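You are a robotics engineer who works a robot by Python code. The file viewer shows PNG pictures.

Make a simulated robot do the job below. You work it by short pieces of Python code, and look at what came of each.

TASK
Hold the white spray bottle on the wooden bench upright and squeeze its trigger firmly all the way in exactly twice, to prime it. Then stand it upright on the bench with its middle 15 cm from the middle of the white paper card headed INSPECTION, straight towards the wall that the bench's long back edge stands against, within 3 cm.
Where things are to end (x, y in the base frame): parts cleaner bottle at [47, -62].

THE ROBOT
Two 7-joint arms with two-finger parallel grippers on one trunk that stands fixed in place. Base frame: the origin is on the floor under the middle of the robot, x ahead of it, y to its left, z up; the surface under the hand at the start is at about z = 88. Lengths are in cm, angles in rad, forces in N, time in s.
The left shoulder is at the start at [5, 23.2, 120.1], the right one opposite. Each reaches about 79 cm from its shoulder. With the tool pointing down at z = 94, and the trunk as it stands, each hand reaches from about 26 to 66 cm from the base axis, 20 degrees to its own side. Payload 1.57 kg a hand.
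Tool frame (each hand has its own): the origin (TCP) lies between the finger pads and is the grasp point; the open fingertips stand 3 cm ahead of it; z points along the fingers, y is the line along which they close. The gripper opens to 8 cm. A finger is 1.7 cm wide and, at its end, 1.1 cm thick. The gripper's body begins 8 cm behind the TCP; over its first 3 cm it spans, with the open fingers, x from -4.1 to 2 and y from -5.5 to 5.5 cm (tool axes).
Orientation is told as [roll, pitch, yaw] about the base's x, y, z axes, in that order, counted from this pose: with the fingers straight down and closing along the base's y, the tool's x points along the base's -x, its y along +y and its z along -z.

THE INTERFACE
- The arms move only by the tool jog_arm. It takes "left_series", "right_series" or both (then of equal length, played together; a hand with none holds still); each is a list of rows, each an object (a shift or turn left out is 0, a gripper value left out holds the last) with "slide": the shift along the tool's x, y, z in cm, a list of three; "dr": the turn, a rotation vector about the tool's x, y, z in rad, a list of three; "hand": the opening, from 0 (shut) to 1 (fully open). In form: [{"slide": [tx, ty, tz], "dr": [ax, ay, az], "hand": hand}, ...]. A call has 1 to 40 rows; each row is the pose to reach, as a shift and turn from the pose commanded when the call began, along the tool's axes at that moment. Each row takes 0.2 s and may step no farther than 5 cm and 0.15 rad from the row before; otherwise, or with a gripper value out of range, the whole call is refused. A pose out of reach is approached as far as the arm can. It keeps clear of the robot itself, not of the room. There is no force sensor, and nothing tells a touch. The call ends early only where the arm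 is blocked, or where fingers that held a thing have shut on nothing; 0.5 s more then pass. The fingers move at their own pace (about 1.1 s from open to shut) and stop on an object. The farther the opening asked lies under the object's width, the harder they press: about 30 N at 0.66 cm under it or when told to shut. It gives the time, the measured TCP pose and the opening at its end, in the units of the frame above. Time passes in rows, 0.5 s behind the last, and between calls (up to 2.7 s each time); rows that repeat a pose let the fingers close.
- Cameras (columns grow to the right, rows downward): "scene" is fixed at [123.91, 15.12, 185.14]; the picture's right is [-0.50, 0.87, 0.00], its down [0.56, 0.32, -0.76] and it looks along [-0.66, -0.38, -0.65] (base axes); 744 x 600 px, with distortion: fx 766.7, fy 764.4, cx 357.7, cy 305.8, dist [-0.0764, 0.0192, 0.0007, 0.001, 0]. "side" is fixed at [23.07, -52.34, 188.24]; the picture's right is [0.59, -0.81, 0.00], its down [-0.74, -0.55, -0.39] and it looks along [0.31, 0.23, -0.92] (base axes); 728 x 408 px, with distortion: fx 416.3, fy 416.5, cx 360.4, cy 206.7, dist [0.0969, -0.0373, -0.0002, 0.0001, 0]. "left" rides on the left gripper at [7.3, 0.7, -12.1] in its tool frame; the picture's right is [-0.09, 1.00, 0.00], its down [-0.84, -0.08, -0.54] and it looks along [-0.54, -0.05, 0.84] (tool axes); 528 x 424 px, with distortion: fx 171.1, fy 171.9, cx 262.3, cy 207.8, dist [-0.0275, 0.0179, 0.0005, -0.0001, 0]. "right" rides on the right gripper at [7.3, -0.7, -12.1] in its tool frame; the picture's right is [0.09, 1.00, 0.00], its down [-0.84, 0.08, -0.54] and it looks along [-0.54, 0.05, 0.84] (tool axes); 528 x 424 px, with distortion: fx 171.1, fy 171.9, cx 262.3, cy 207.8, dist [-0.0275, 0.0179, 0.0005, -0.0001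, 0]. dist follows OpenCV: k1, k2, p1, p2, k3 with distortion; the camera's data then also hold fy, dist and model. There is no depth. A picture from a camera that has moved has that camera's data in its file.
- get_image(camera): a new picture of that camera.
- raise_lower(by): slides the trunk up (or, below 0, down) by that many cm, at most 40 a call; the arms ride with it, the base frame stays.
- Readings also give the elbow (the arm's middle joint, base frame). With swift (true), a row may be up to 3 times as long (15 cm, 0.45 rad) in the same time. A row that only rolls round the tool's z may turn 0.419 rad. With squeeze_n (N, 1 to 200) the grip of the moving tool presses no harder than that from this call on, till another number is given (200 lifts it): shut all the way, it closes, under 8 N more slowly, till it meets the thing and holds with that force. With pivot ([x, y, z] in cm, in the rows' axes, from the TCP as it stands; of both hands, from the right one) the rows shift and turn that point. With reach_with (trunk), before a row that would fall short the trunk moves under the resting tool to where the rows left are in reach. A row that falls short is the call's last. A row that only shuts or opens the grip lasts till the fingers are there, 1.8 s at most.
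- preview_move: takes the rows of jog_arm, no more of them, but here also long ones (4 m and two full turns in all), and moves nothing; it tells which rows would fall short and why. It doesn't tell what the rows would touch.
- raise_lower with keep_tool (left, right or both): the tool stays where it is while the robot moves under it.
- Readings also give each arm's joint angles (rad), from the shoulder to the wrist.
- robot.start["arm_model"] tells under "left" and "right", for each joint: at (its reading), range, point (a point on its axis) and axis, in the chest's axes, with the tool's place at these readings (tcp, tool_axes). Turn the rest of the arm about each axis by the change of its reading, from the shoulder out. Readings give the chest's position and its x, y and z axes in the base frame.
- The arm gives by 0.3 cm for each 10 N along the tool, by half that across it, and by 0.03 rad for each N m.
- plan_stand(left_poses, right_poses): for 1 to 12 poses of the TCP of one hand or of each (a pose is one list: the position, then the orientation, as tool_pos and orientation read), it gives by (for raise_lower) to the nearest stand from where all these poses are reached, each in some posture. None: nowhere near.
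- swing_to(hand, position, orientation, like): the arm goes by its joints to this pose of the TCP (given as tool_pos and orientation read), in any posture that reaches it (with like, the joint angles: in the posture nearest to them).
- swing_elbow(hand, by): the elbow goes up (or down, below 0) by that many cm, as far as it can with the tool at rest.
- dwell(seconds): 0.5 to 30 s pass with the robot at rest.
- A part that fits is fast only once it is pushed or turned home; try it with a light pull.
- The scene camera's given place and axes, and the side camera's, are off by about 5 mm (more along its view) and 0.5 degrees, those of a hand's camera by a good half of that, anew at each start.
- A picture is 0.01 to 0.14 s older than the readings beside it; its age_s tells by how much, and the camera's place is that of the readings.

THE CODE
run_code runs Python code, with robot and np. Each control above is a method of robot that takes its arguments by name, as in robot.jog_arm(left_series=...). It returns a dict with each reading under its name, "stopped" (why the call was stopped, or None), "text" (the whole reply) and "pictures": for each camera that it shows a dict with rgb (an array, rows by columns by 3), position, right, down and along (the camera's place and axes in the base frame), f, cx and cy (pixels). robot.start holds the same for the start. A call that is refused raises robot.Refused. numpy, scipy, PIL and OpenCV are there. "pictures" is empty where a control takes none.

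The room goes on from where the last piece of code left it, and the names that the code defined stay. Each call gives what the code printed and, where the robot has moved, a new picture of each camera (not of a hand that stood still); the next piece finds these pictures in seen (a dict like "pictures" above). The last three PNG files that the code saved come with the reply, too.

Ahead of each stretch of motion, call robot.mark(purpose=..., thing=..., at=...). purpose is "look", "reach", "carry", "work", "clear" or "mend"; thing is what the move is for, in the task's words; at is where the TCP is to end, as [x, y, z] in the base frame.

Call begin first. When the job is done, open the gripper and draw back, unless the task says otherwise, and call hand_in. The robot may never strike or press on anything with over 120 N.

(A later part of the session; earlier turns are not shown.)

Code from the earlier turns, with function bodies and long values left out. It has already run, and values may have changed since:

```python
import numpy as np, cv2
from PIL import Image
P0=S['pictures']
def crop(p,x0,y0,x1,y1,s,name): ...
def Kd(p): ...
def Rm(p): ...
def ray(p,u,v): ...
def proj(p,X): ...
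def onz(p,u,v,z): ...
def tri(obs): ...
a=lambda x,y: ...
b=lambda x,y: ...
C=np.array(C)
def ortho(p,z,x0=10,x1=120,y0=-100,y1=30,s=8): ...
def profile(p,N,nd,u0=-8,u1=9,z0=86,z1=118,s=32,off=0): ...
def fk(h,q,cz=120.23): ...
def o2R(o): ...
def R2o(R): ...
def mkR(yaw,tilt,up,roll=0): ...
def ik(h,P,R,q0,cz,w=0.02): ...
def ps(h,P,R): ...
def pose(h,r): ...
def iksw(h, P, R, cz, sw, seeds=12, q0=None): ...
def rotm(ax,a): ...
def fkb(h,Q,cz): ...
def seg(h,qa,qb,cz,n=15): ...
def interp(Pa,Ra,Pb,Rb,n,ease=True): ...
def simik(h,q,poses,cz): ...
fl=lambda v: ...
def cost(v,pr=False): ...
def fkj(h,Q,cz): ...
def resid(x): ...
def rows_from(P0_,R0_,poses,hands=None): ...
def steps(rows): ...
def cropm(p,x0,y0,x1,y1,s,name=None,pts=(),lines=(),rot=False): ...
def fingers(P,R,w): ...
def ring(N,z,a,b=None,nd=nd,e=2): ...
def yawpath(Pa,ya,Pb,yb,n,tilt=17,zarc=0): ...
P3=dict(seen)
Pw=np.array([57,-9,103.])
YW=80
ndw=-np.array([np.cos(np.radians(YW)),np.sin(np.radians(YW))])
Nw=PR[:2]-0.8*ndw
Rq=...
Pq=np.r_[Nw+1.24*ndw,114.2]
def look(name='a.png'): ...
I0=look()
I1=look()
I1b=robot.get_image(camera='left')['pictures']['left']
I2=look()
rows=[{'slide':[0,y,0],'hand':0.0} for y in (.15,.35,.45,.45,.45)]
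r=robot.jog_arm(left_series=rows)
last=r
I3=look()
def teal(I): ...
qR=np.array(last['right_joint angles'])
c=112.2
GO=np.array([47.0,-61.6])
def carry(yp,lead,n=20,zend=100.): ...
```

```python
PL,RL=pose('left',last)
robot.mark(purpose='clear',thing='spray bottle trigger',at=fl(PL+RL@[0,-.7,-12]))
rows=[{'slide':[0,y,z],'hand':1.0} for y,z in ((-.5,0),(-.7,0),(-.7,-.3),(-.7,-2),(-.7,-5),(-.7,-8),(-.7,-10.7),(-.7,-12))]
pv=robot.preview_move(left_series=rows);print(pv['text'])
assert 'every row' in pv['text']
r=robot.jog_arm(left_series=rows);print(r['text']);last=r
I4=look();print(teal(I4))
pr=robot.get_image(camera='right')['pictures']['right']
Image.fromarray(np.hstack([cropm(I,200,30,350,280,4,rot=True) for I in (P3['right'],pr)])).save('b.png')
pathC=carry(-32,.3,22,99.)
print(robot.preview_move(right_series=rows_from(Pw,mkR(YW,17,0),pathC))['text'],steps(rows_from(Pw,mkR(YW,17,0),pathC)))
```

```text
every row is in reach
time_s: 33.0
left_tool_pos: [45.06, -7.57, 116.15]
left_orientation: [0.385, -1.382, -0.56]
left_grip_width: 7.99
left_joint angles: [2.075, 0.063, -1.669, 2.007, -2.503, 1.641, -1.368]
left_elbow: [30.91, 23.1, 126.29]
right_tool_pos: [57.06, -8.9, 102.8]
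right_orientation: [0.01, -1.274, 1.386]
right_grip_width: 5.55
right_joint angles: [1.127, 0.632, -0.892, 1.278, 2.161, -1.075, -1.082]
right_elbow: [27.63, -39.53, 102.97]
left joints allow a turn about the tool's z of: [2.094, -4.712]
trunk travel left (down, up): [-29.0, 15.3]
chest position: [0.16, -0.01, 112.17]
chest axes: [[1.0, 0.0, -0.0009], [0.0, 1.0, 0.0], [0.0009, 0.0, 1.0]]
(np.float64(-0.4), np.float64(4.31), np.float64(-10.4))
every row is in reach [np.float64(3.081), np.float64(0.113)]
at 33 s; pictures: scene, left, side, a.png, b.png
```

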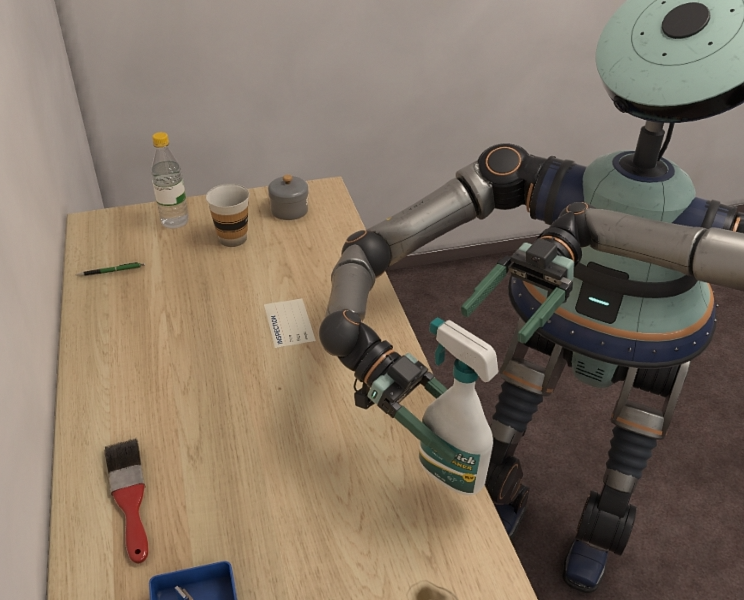

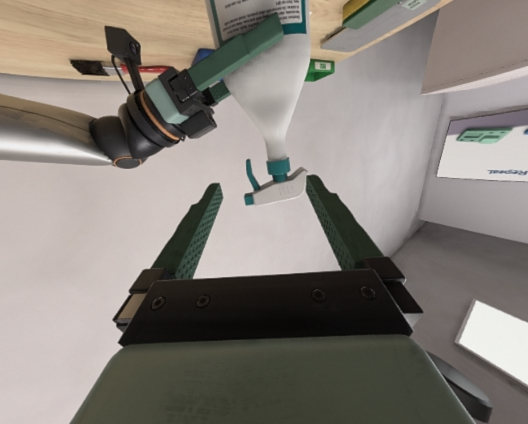

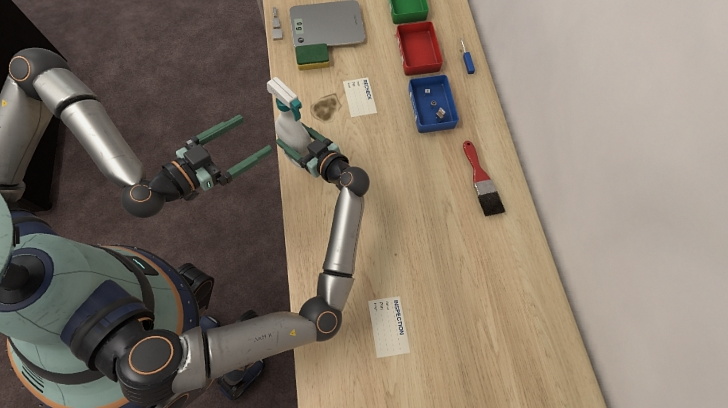

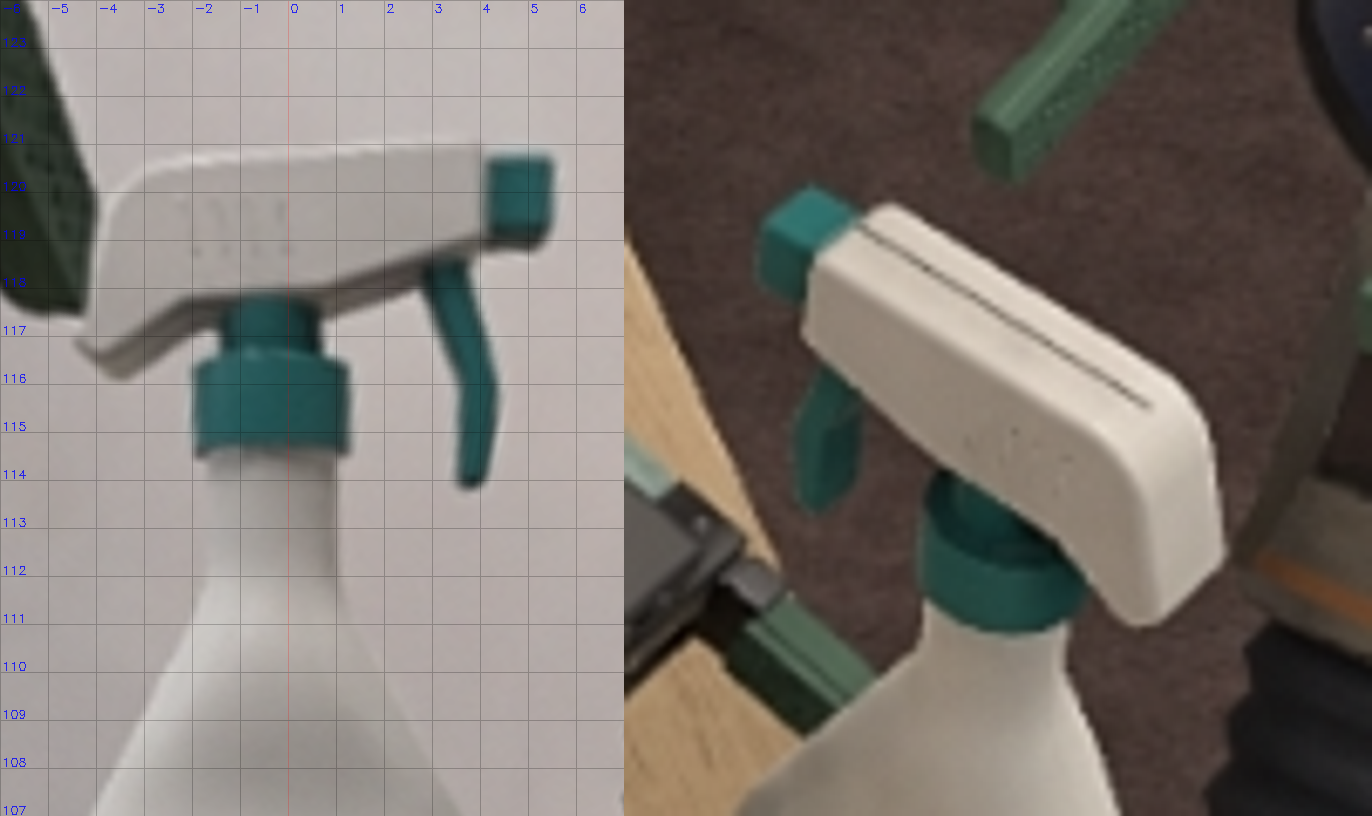

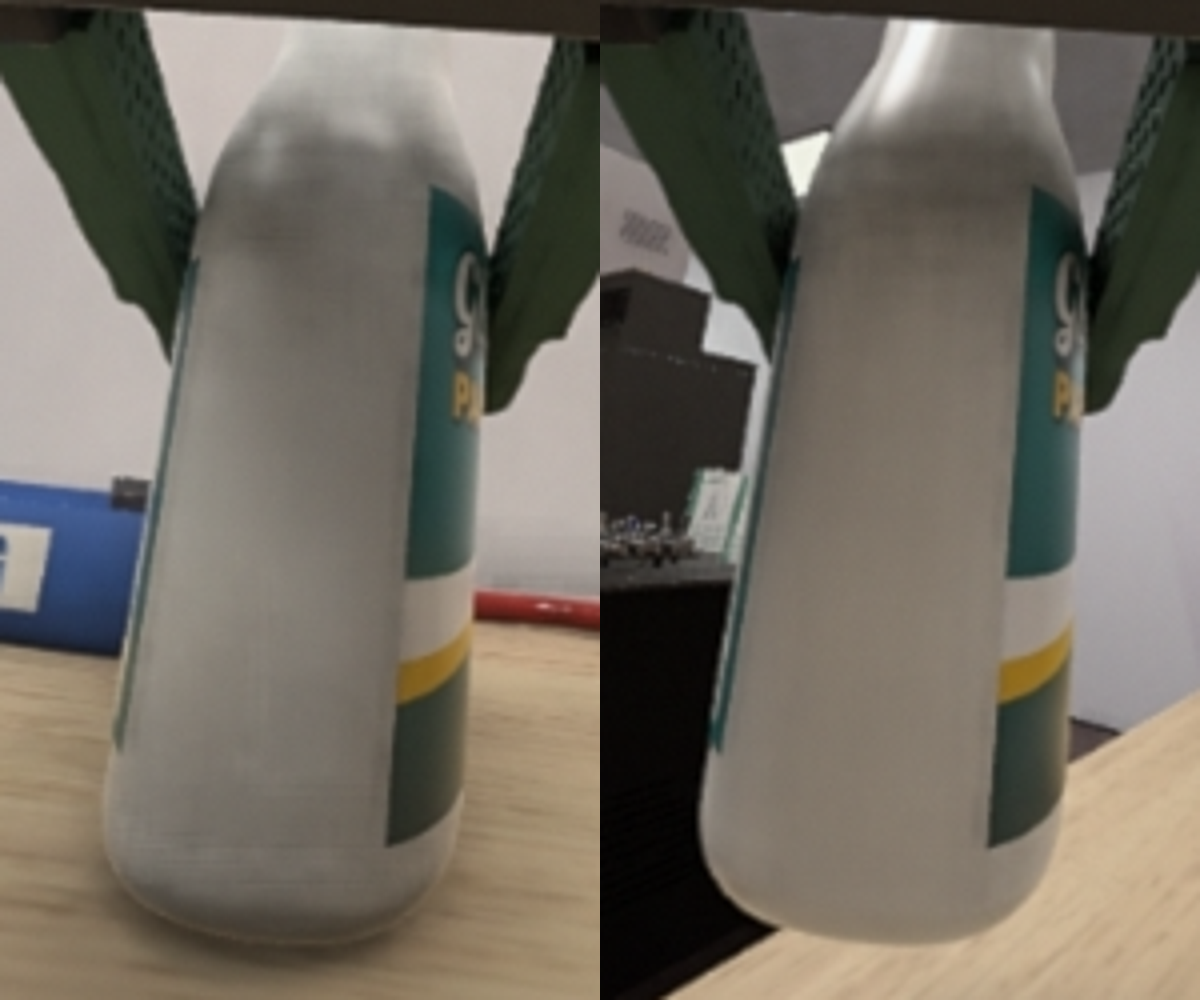

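```python
Pe,Rp=pathC[-1];Pd=np.r_[Pe[:2],96.9]
robot.mark(purpose='carry',thing='white spray bottle',at=fl(Pd))
path=pathC+[(np.r_[Pe[:2],z],Rp) for z in (98.2,97.6,97.2,96.9)]
rows=rows_from(Pw,mkR(YW,17,0),path)
assert 'every row' in robot.preview_move(right_series=rows)['text']
r=robot.jog_arm(right_series=rows);print(r['text']);last=r;print(Pd)
```

```text
time_s: 38.4
left_tool_pos: [45.21, -7.63, 116.19]
left_orientation: [0.387, -1.382, -0.564]
left_grip_width: 7.99
left_joint angles: [2.073, 0.063, -1.667, 2.007, -2.501, 1.642, -1.368]
left_elbow: [30.91, 23.1, 126.29]
right_tool_pos: [46.26, -61.03, 97.07]
right_orientation: [-0.014, -1.273, -0.541]
right_grip_width: 5.55
right_joint angles: [0.691, 1.751, -1.119, 1.88, -0.058, -0.686, 1.904]
right_elbow: [3.27, -52.4, 115.33]
right joints allow a turn about the tool's z of: [1.222, -6.283]
trunk travel left (down, up): [-29.0, 15.3]
chest position: [0.11, -0.05, 112.16]
chest axes: [[1.0, 0.0, -0.0003], [0.0, 1.0, 0.0005], [0.0003, -0.0005, 1.0]]
[ 46.32 -61.18  96.9 ]
at 38 s; pictures: scene, right, side
```

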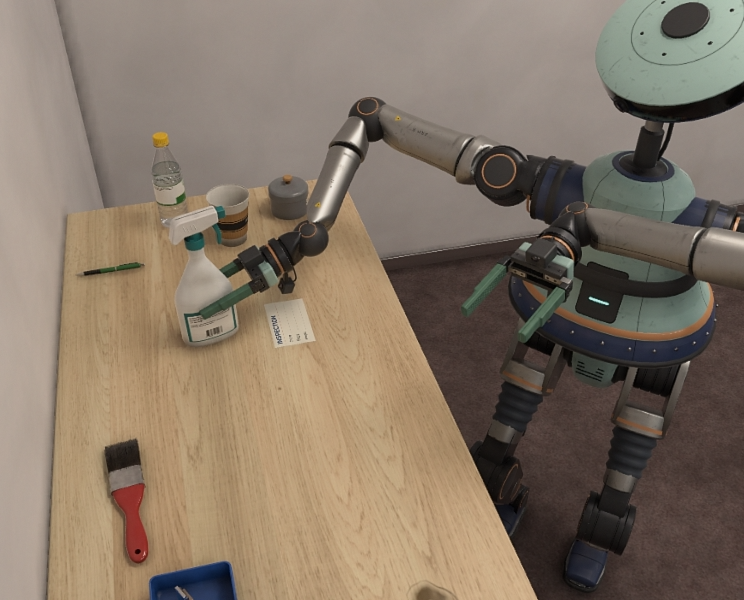

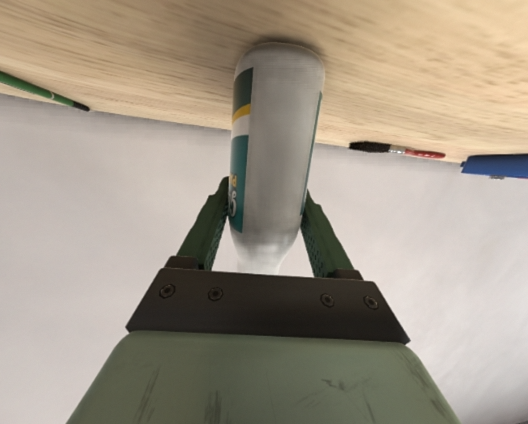

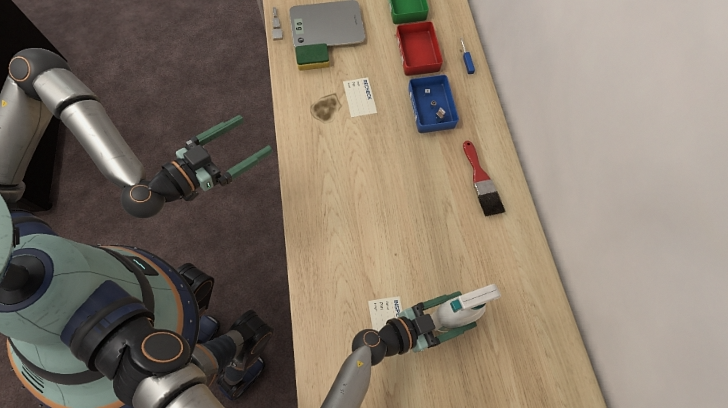

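```python
robot.mark(purpose='clear',thing='white spray bottle',at=fl(Pd-15*Rp[:,2]))
rows=[{'hand':1.0}]+[{'slide':[0,0,-d],'hand':1.0} for d in (1,3,6,9,12,14,15)]
pv=robot.preview_move(right_series=rows);print(pv['text']);assert 'every row' in pv['text']
r=robot.jog_arm(right_series=rows);print(r['text']);last=r
F={k:robot.get_image(camera=k)['pictures'][k] for k in('scene','side','right')}
ndf=-Rp[:2,2]/np.linalg.norm(Rp[:2,2])
Ls=[ring(GO,108.8,1.65),ring(GO,88.9,5.2,2.85,ndf,2.6)]
cropm(F['scene'],140,190,330,360,5,'a.png',C,Ls);cropm(F['side'],355,265,520,370,6,'b.png',C,Ls)
Image.fromarray(np.vstack([np.pad(cv2.absdiff(F[k]['rgb'],P0[k]['rgb']),((0,0),(0,744-F[k]['rgb'].shape[1]),(0,0))) for k in('scene','side')])).save('c.png')
```

```text
every row is in reach
time_s: 40.9
left_tool_pos: [45.17, -7.6, 116.2]
left_orientation: [0.385, -1.384, -0.564]
left_grip_width: 7.99
left_joint angles: [2.073, 0.063, -1.667, 2.007, -2.501, 1.642, -1.368]
left_elbow: [30.91, 23.1, 126.29]
right_tool_pos: [34.04, -53.39, 101.37]
right_orientation: [-0.014, -1.273, -0.543]
right_grip_width: 7.96
right_joint angles: [0.778, 2.203, -1.323, 2.45, -0.18, -0.838, 2.119]
right_elbow: [-5.75, -47.9, 123.83]
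right joints allow a turn about the tool's z of: [2.443, -5.934]
trunk travel left (down, up): [-29.0, 15.3]
chest position: [0.1, -0.03, 112.05]
chest axes: [[1.0, 0.0, 0.0], [0.0, 1.0, 0.0001], [0.0, -0.0001, 1.0]]
at 41 s; pictures: scene, right, side, a.png, b.png, c.png
```

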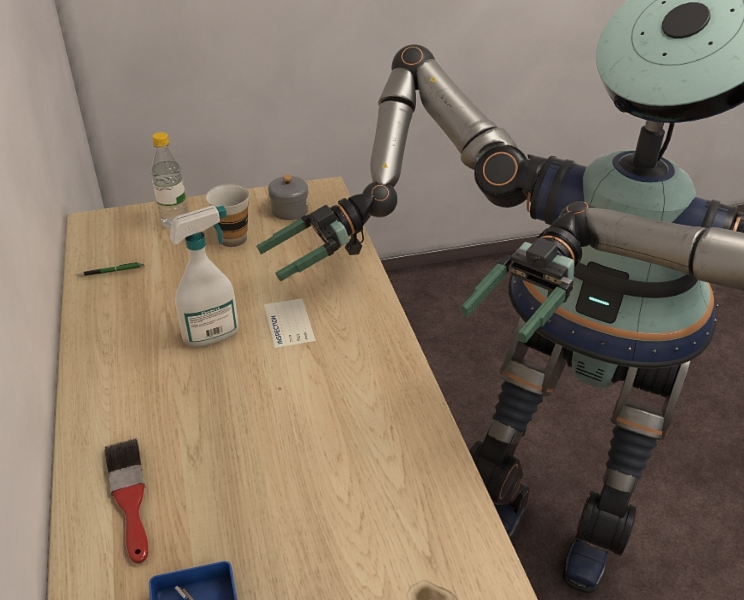

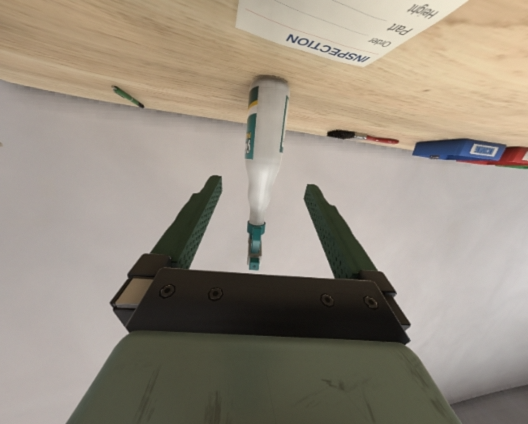

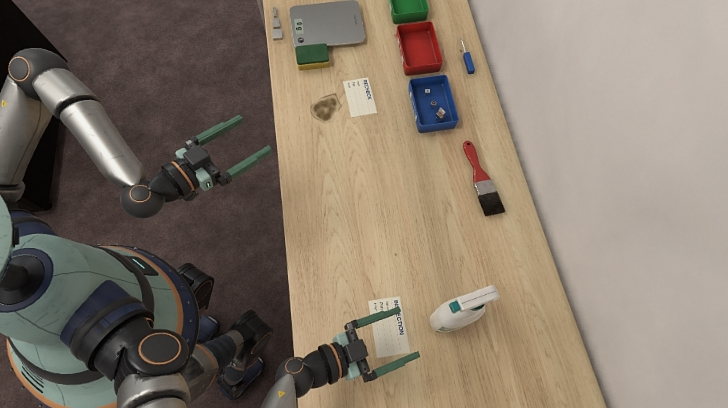

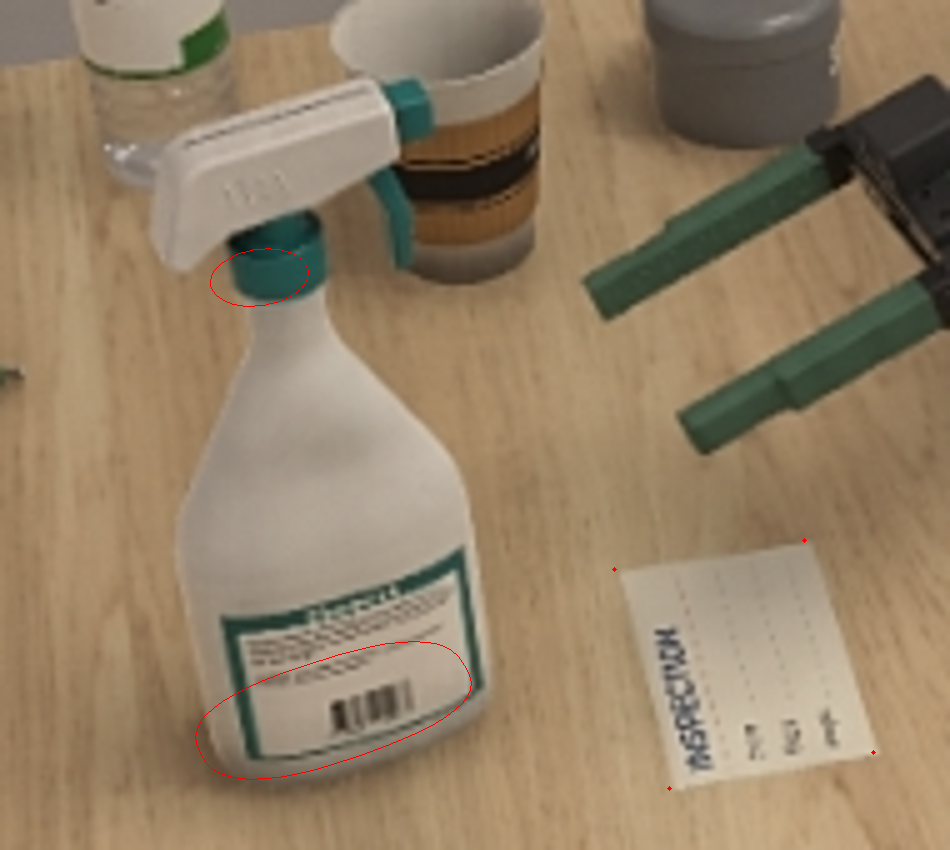

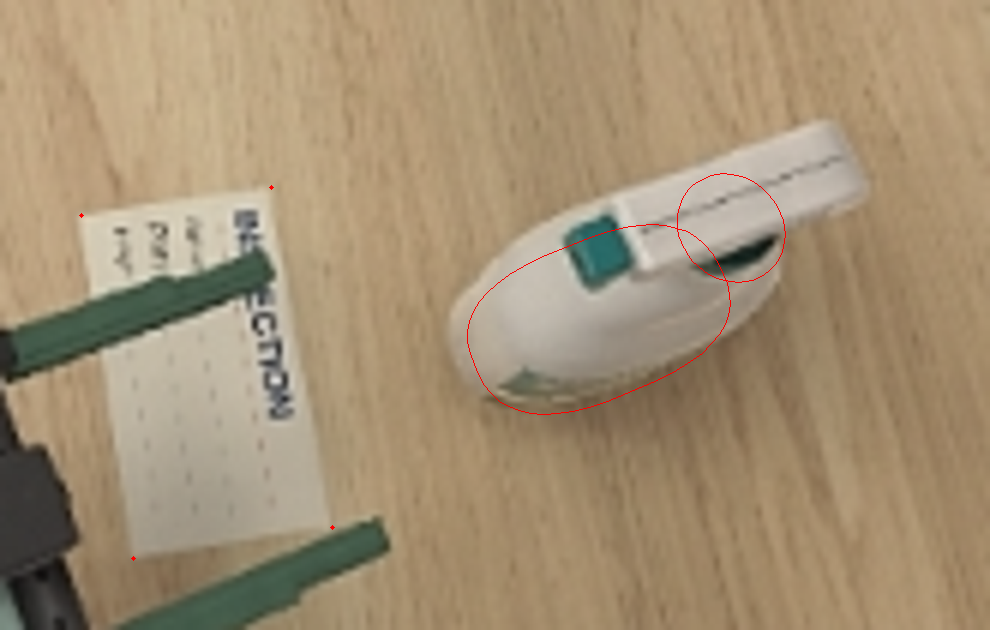

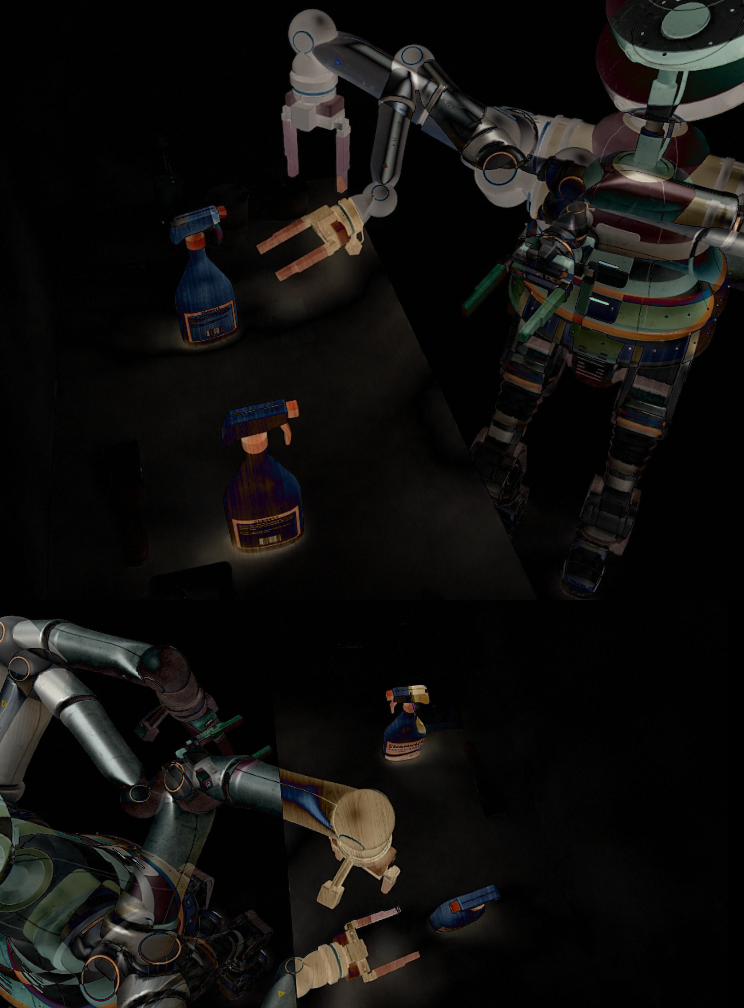

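```python
a=lambda x,y:(F['scene'],140+x/5-.5,190+y/5-.5);b=lambda x,y:(F['side'],355+x/6-.5,265+y/6-.5)
f_,e1=tri([a(370,87),b(640,232)]);b_,e2=tri([a(184,146),b(843,157)]);print(f_,e1,b_,e2)
Nf=f_[:2]+4.1*(b_-f_)[:2]/np.linalg.norm((b_-f_)[:2]);d=Nf-[36.49,-50.33]
print(Nf,'toward wall',d@[.7,-.714],'sideways',d@[.714,.7],'from given',np.linalg.norm(Nf-[47,-62]))
```

```text
[ 43.35 -58.81 115.32] [0.05, 0.05] [ 48.76 -62.36 114.98] [0.1, 0.1]
[ 46.78 -61.06] toward wall 14.862279127097272 sideways -0.1649956024855721 from given 0.966514788624358
at 41 s; pictures: none, as the robot has not moved
```

Request:
hand_in()

```text
Handed in.
```

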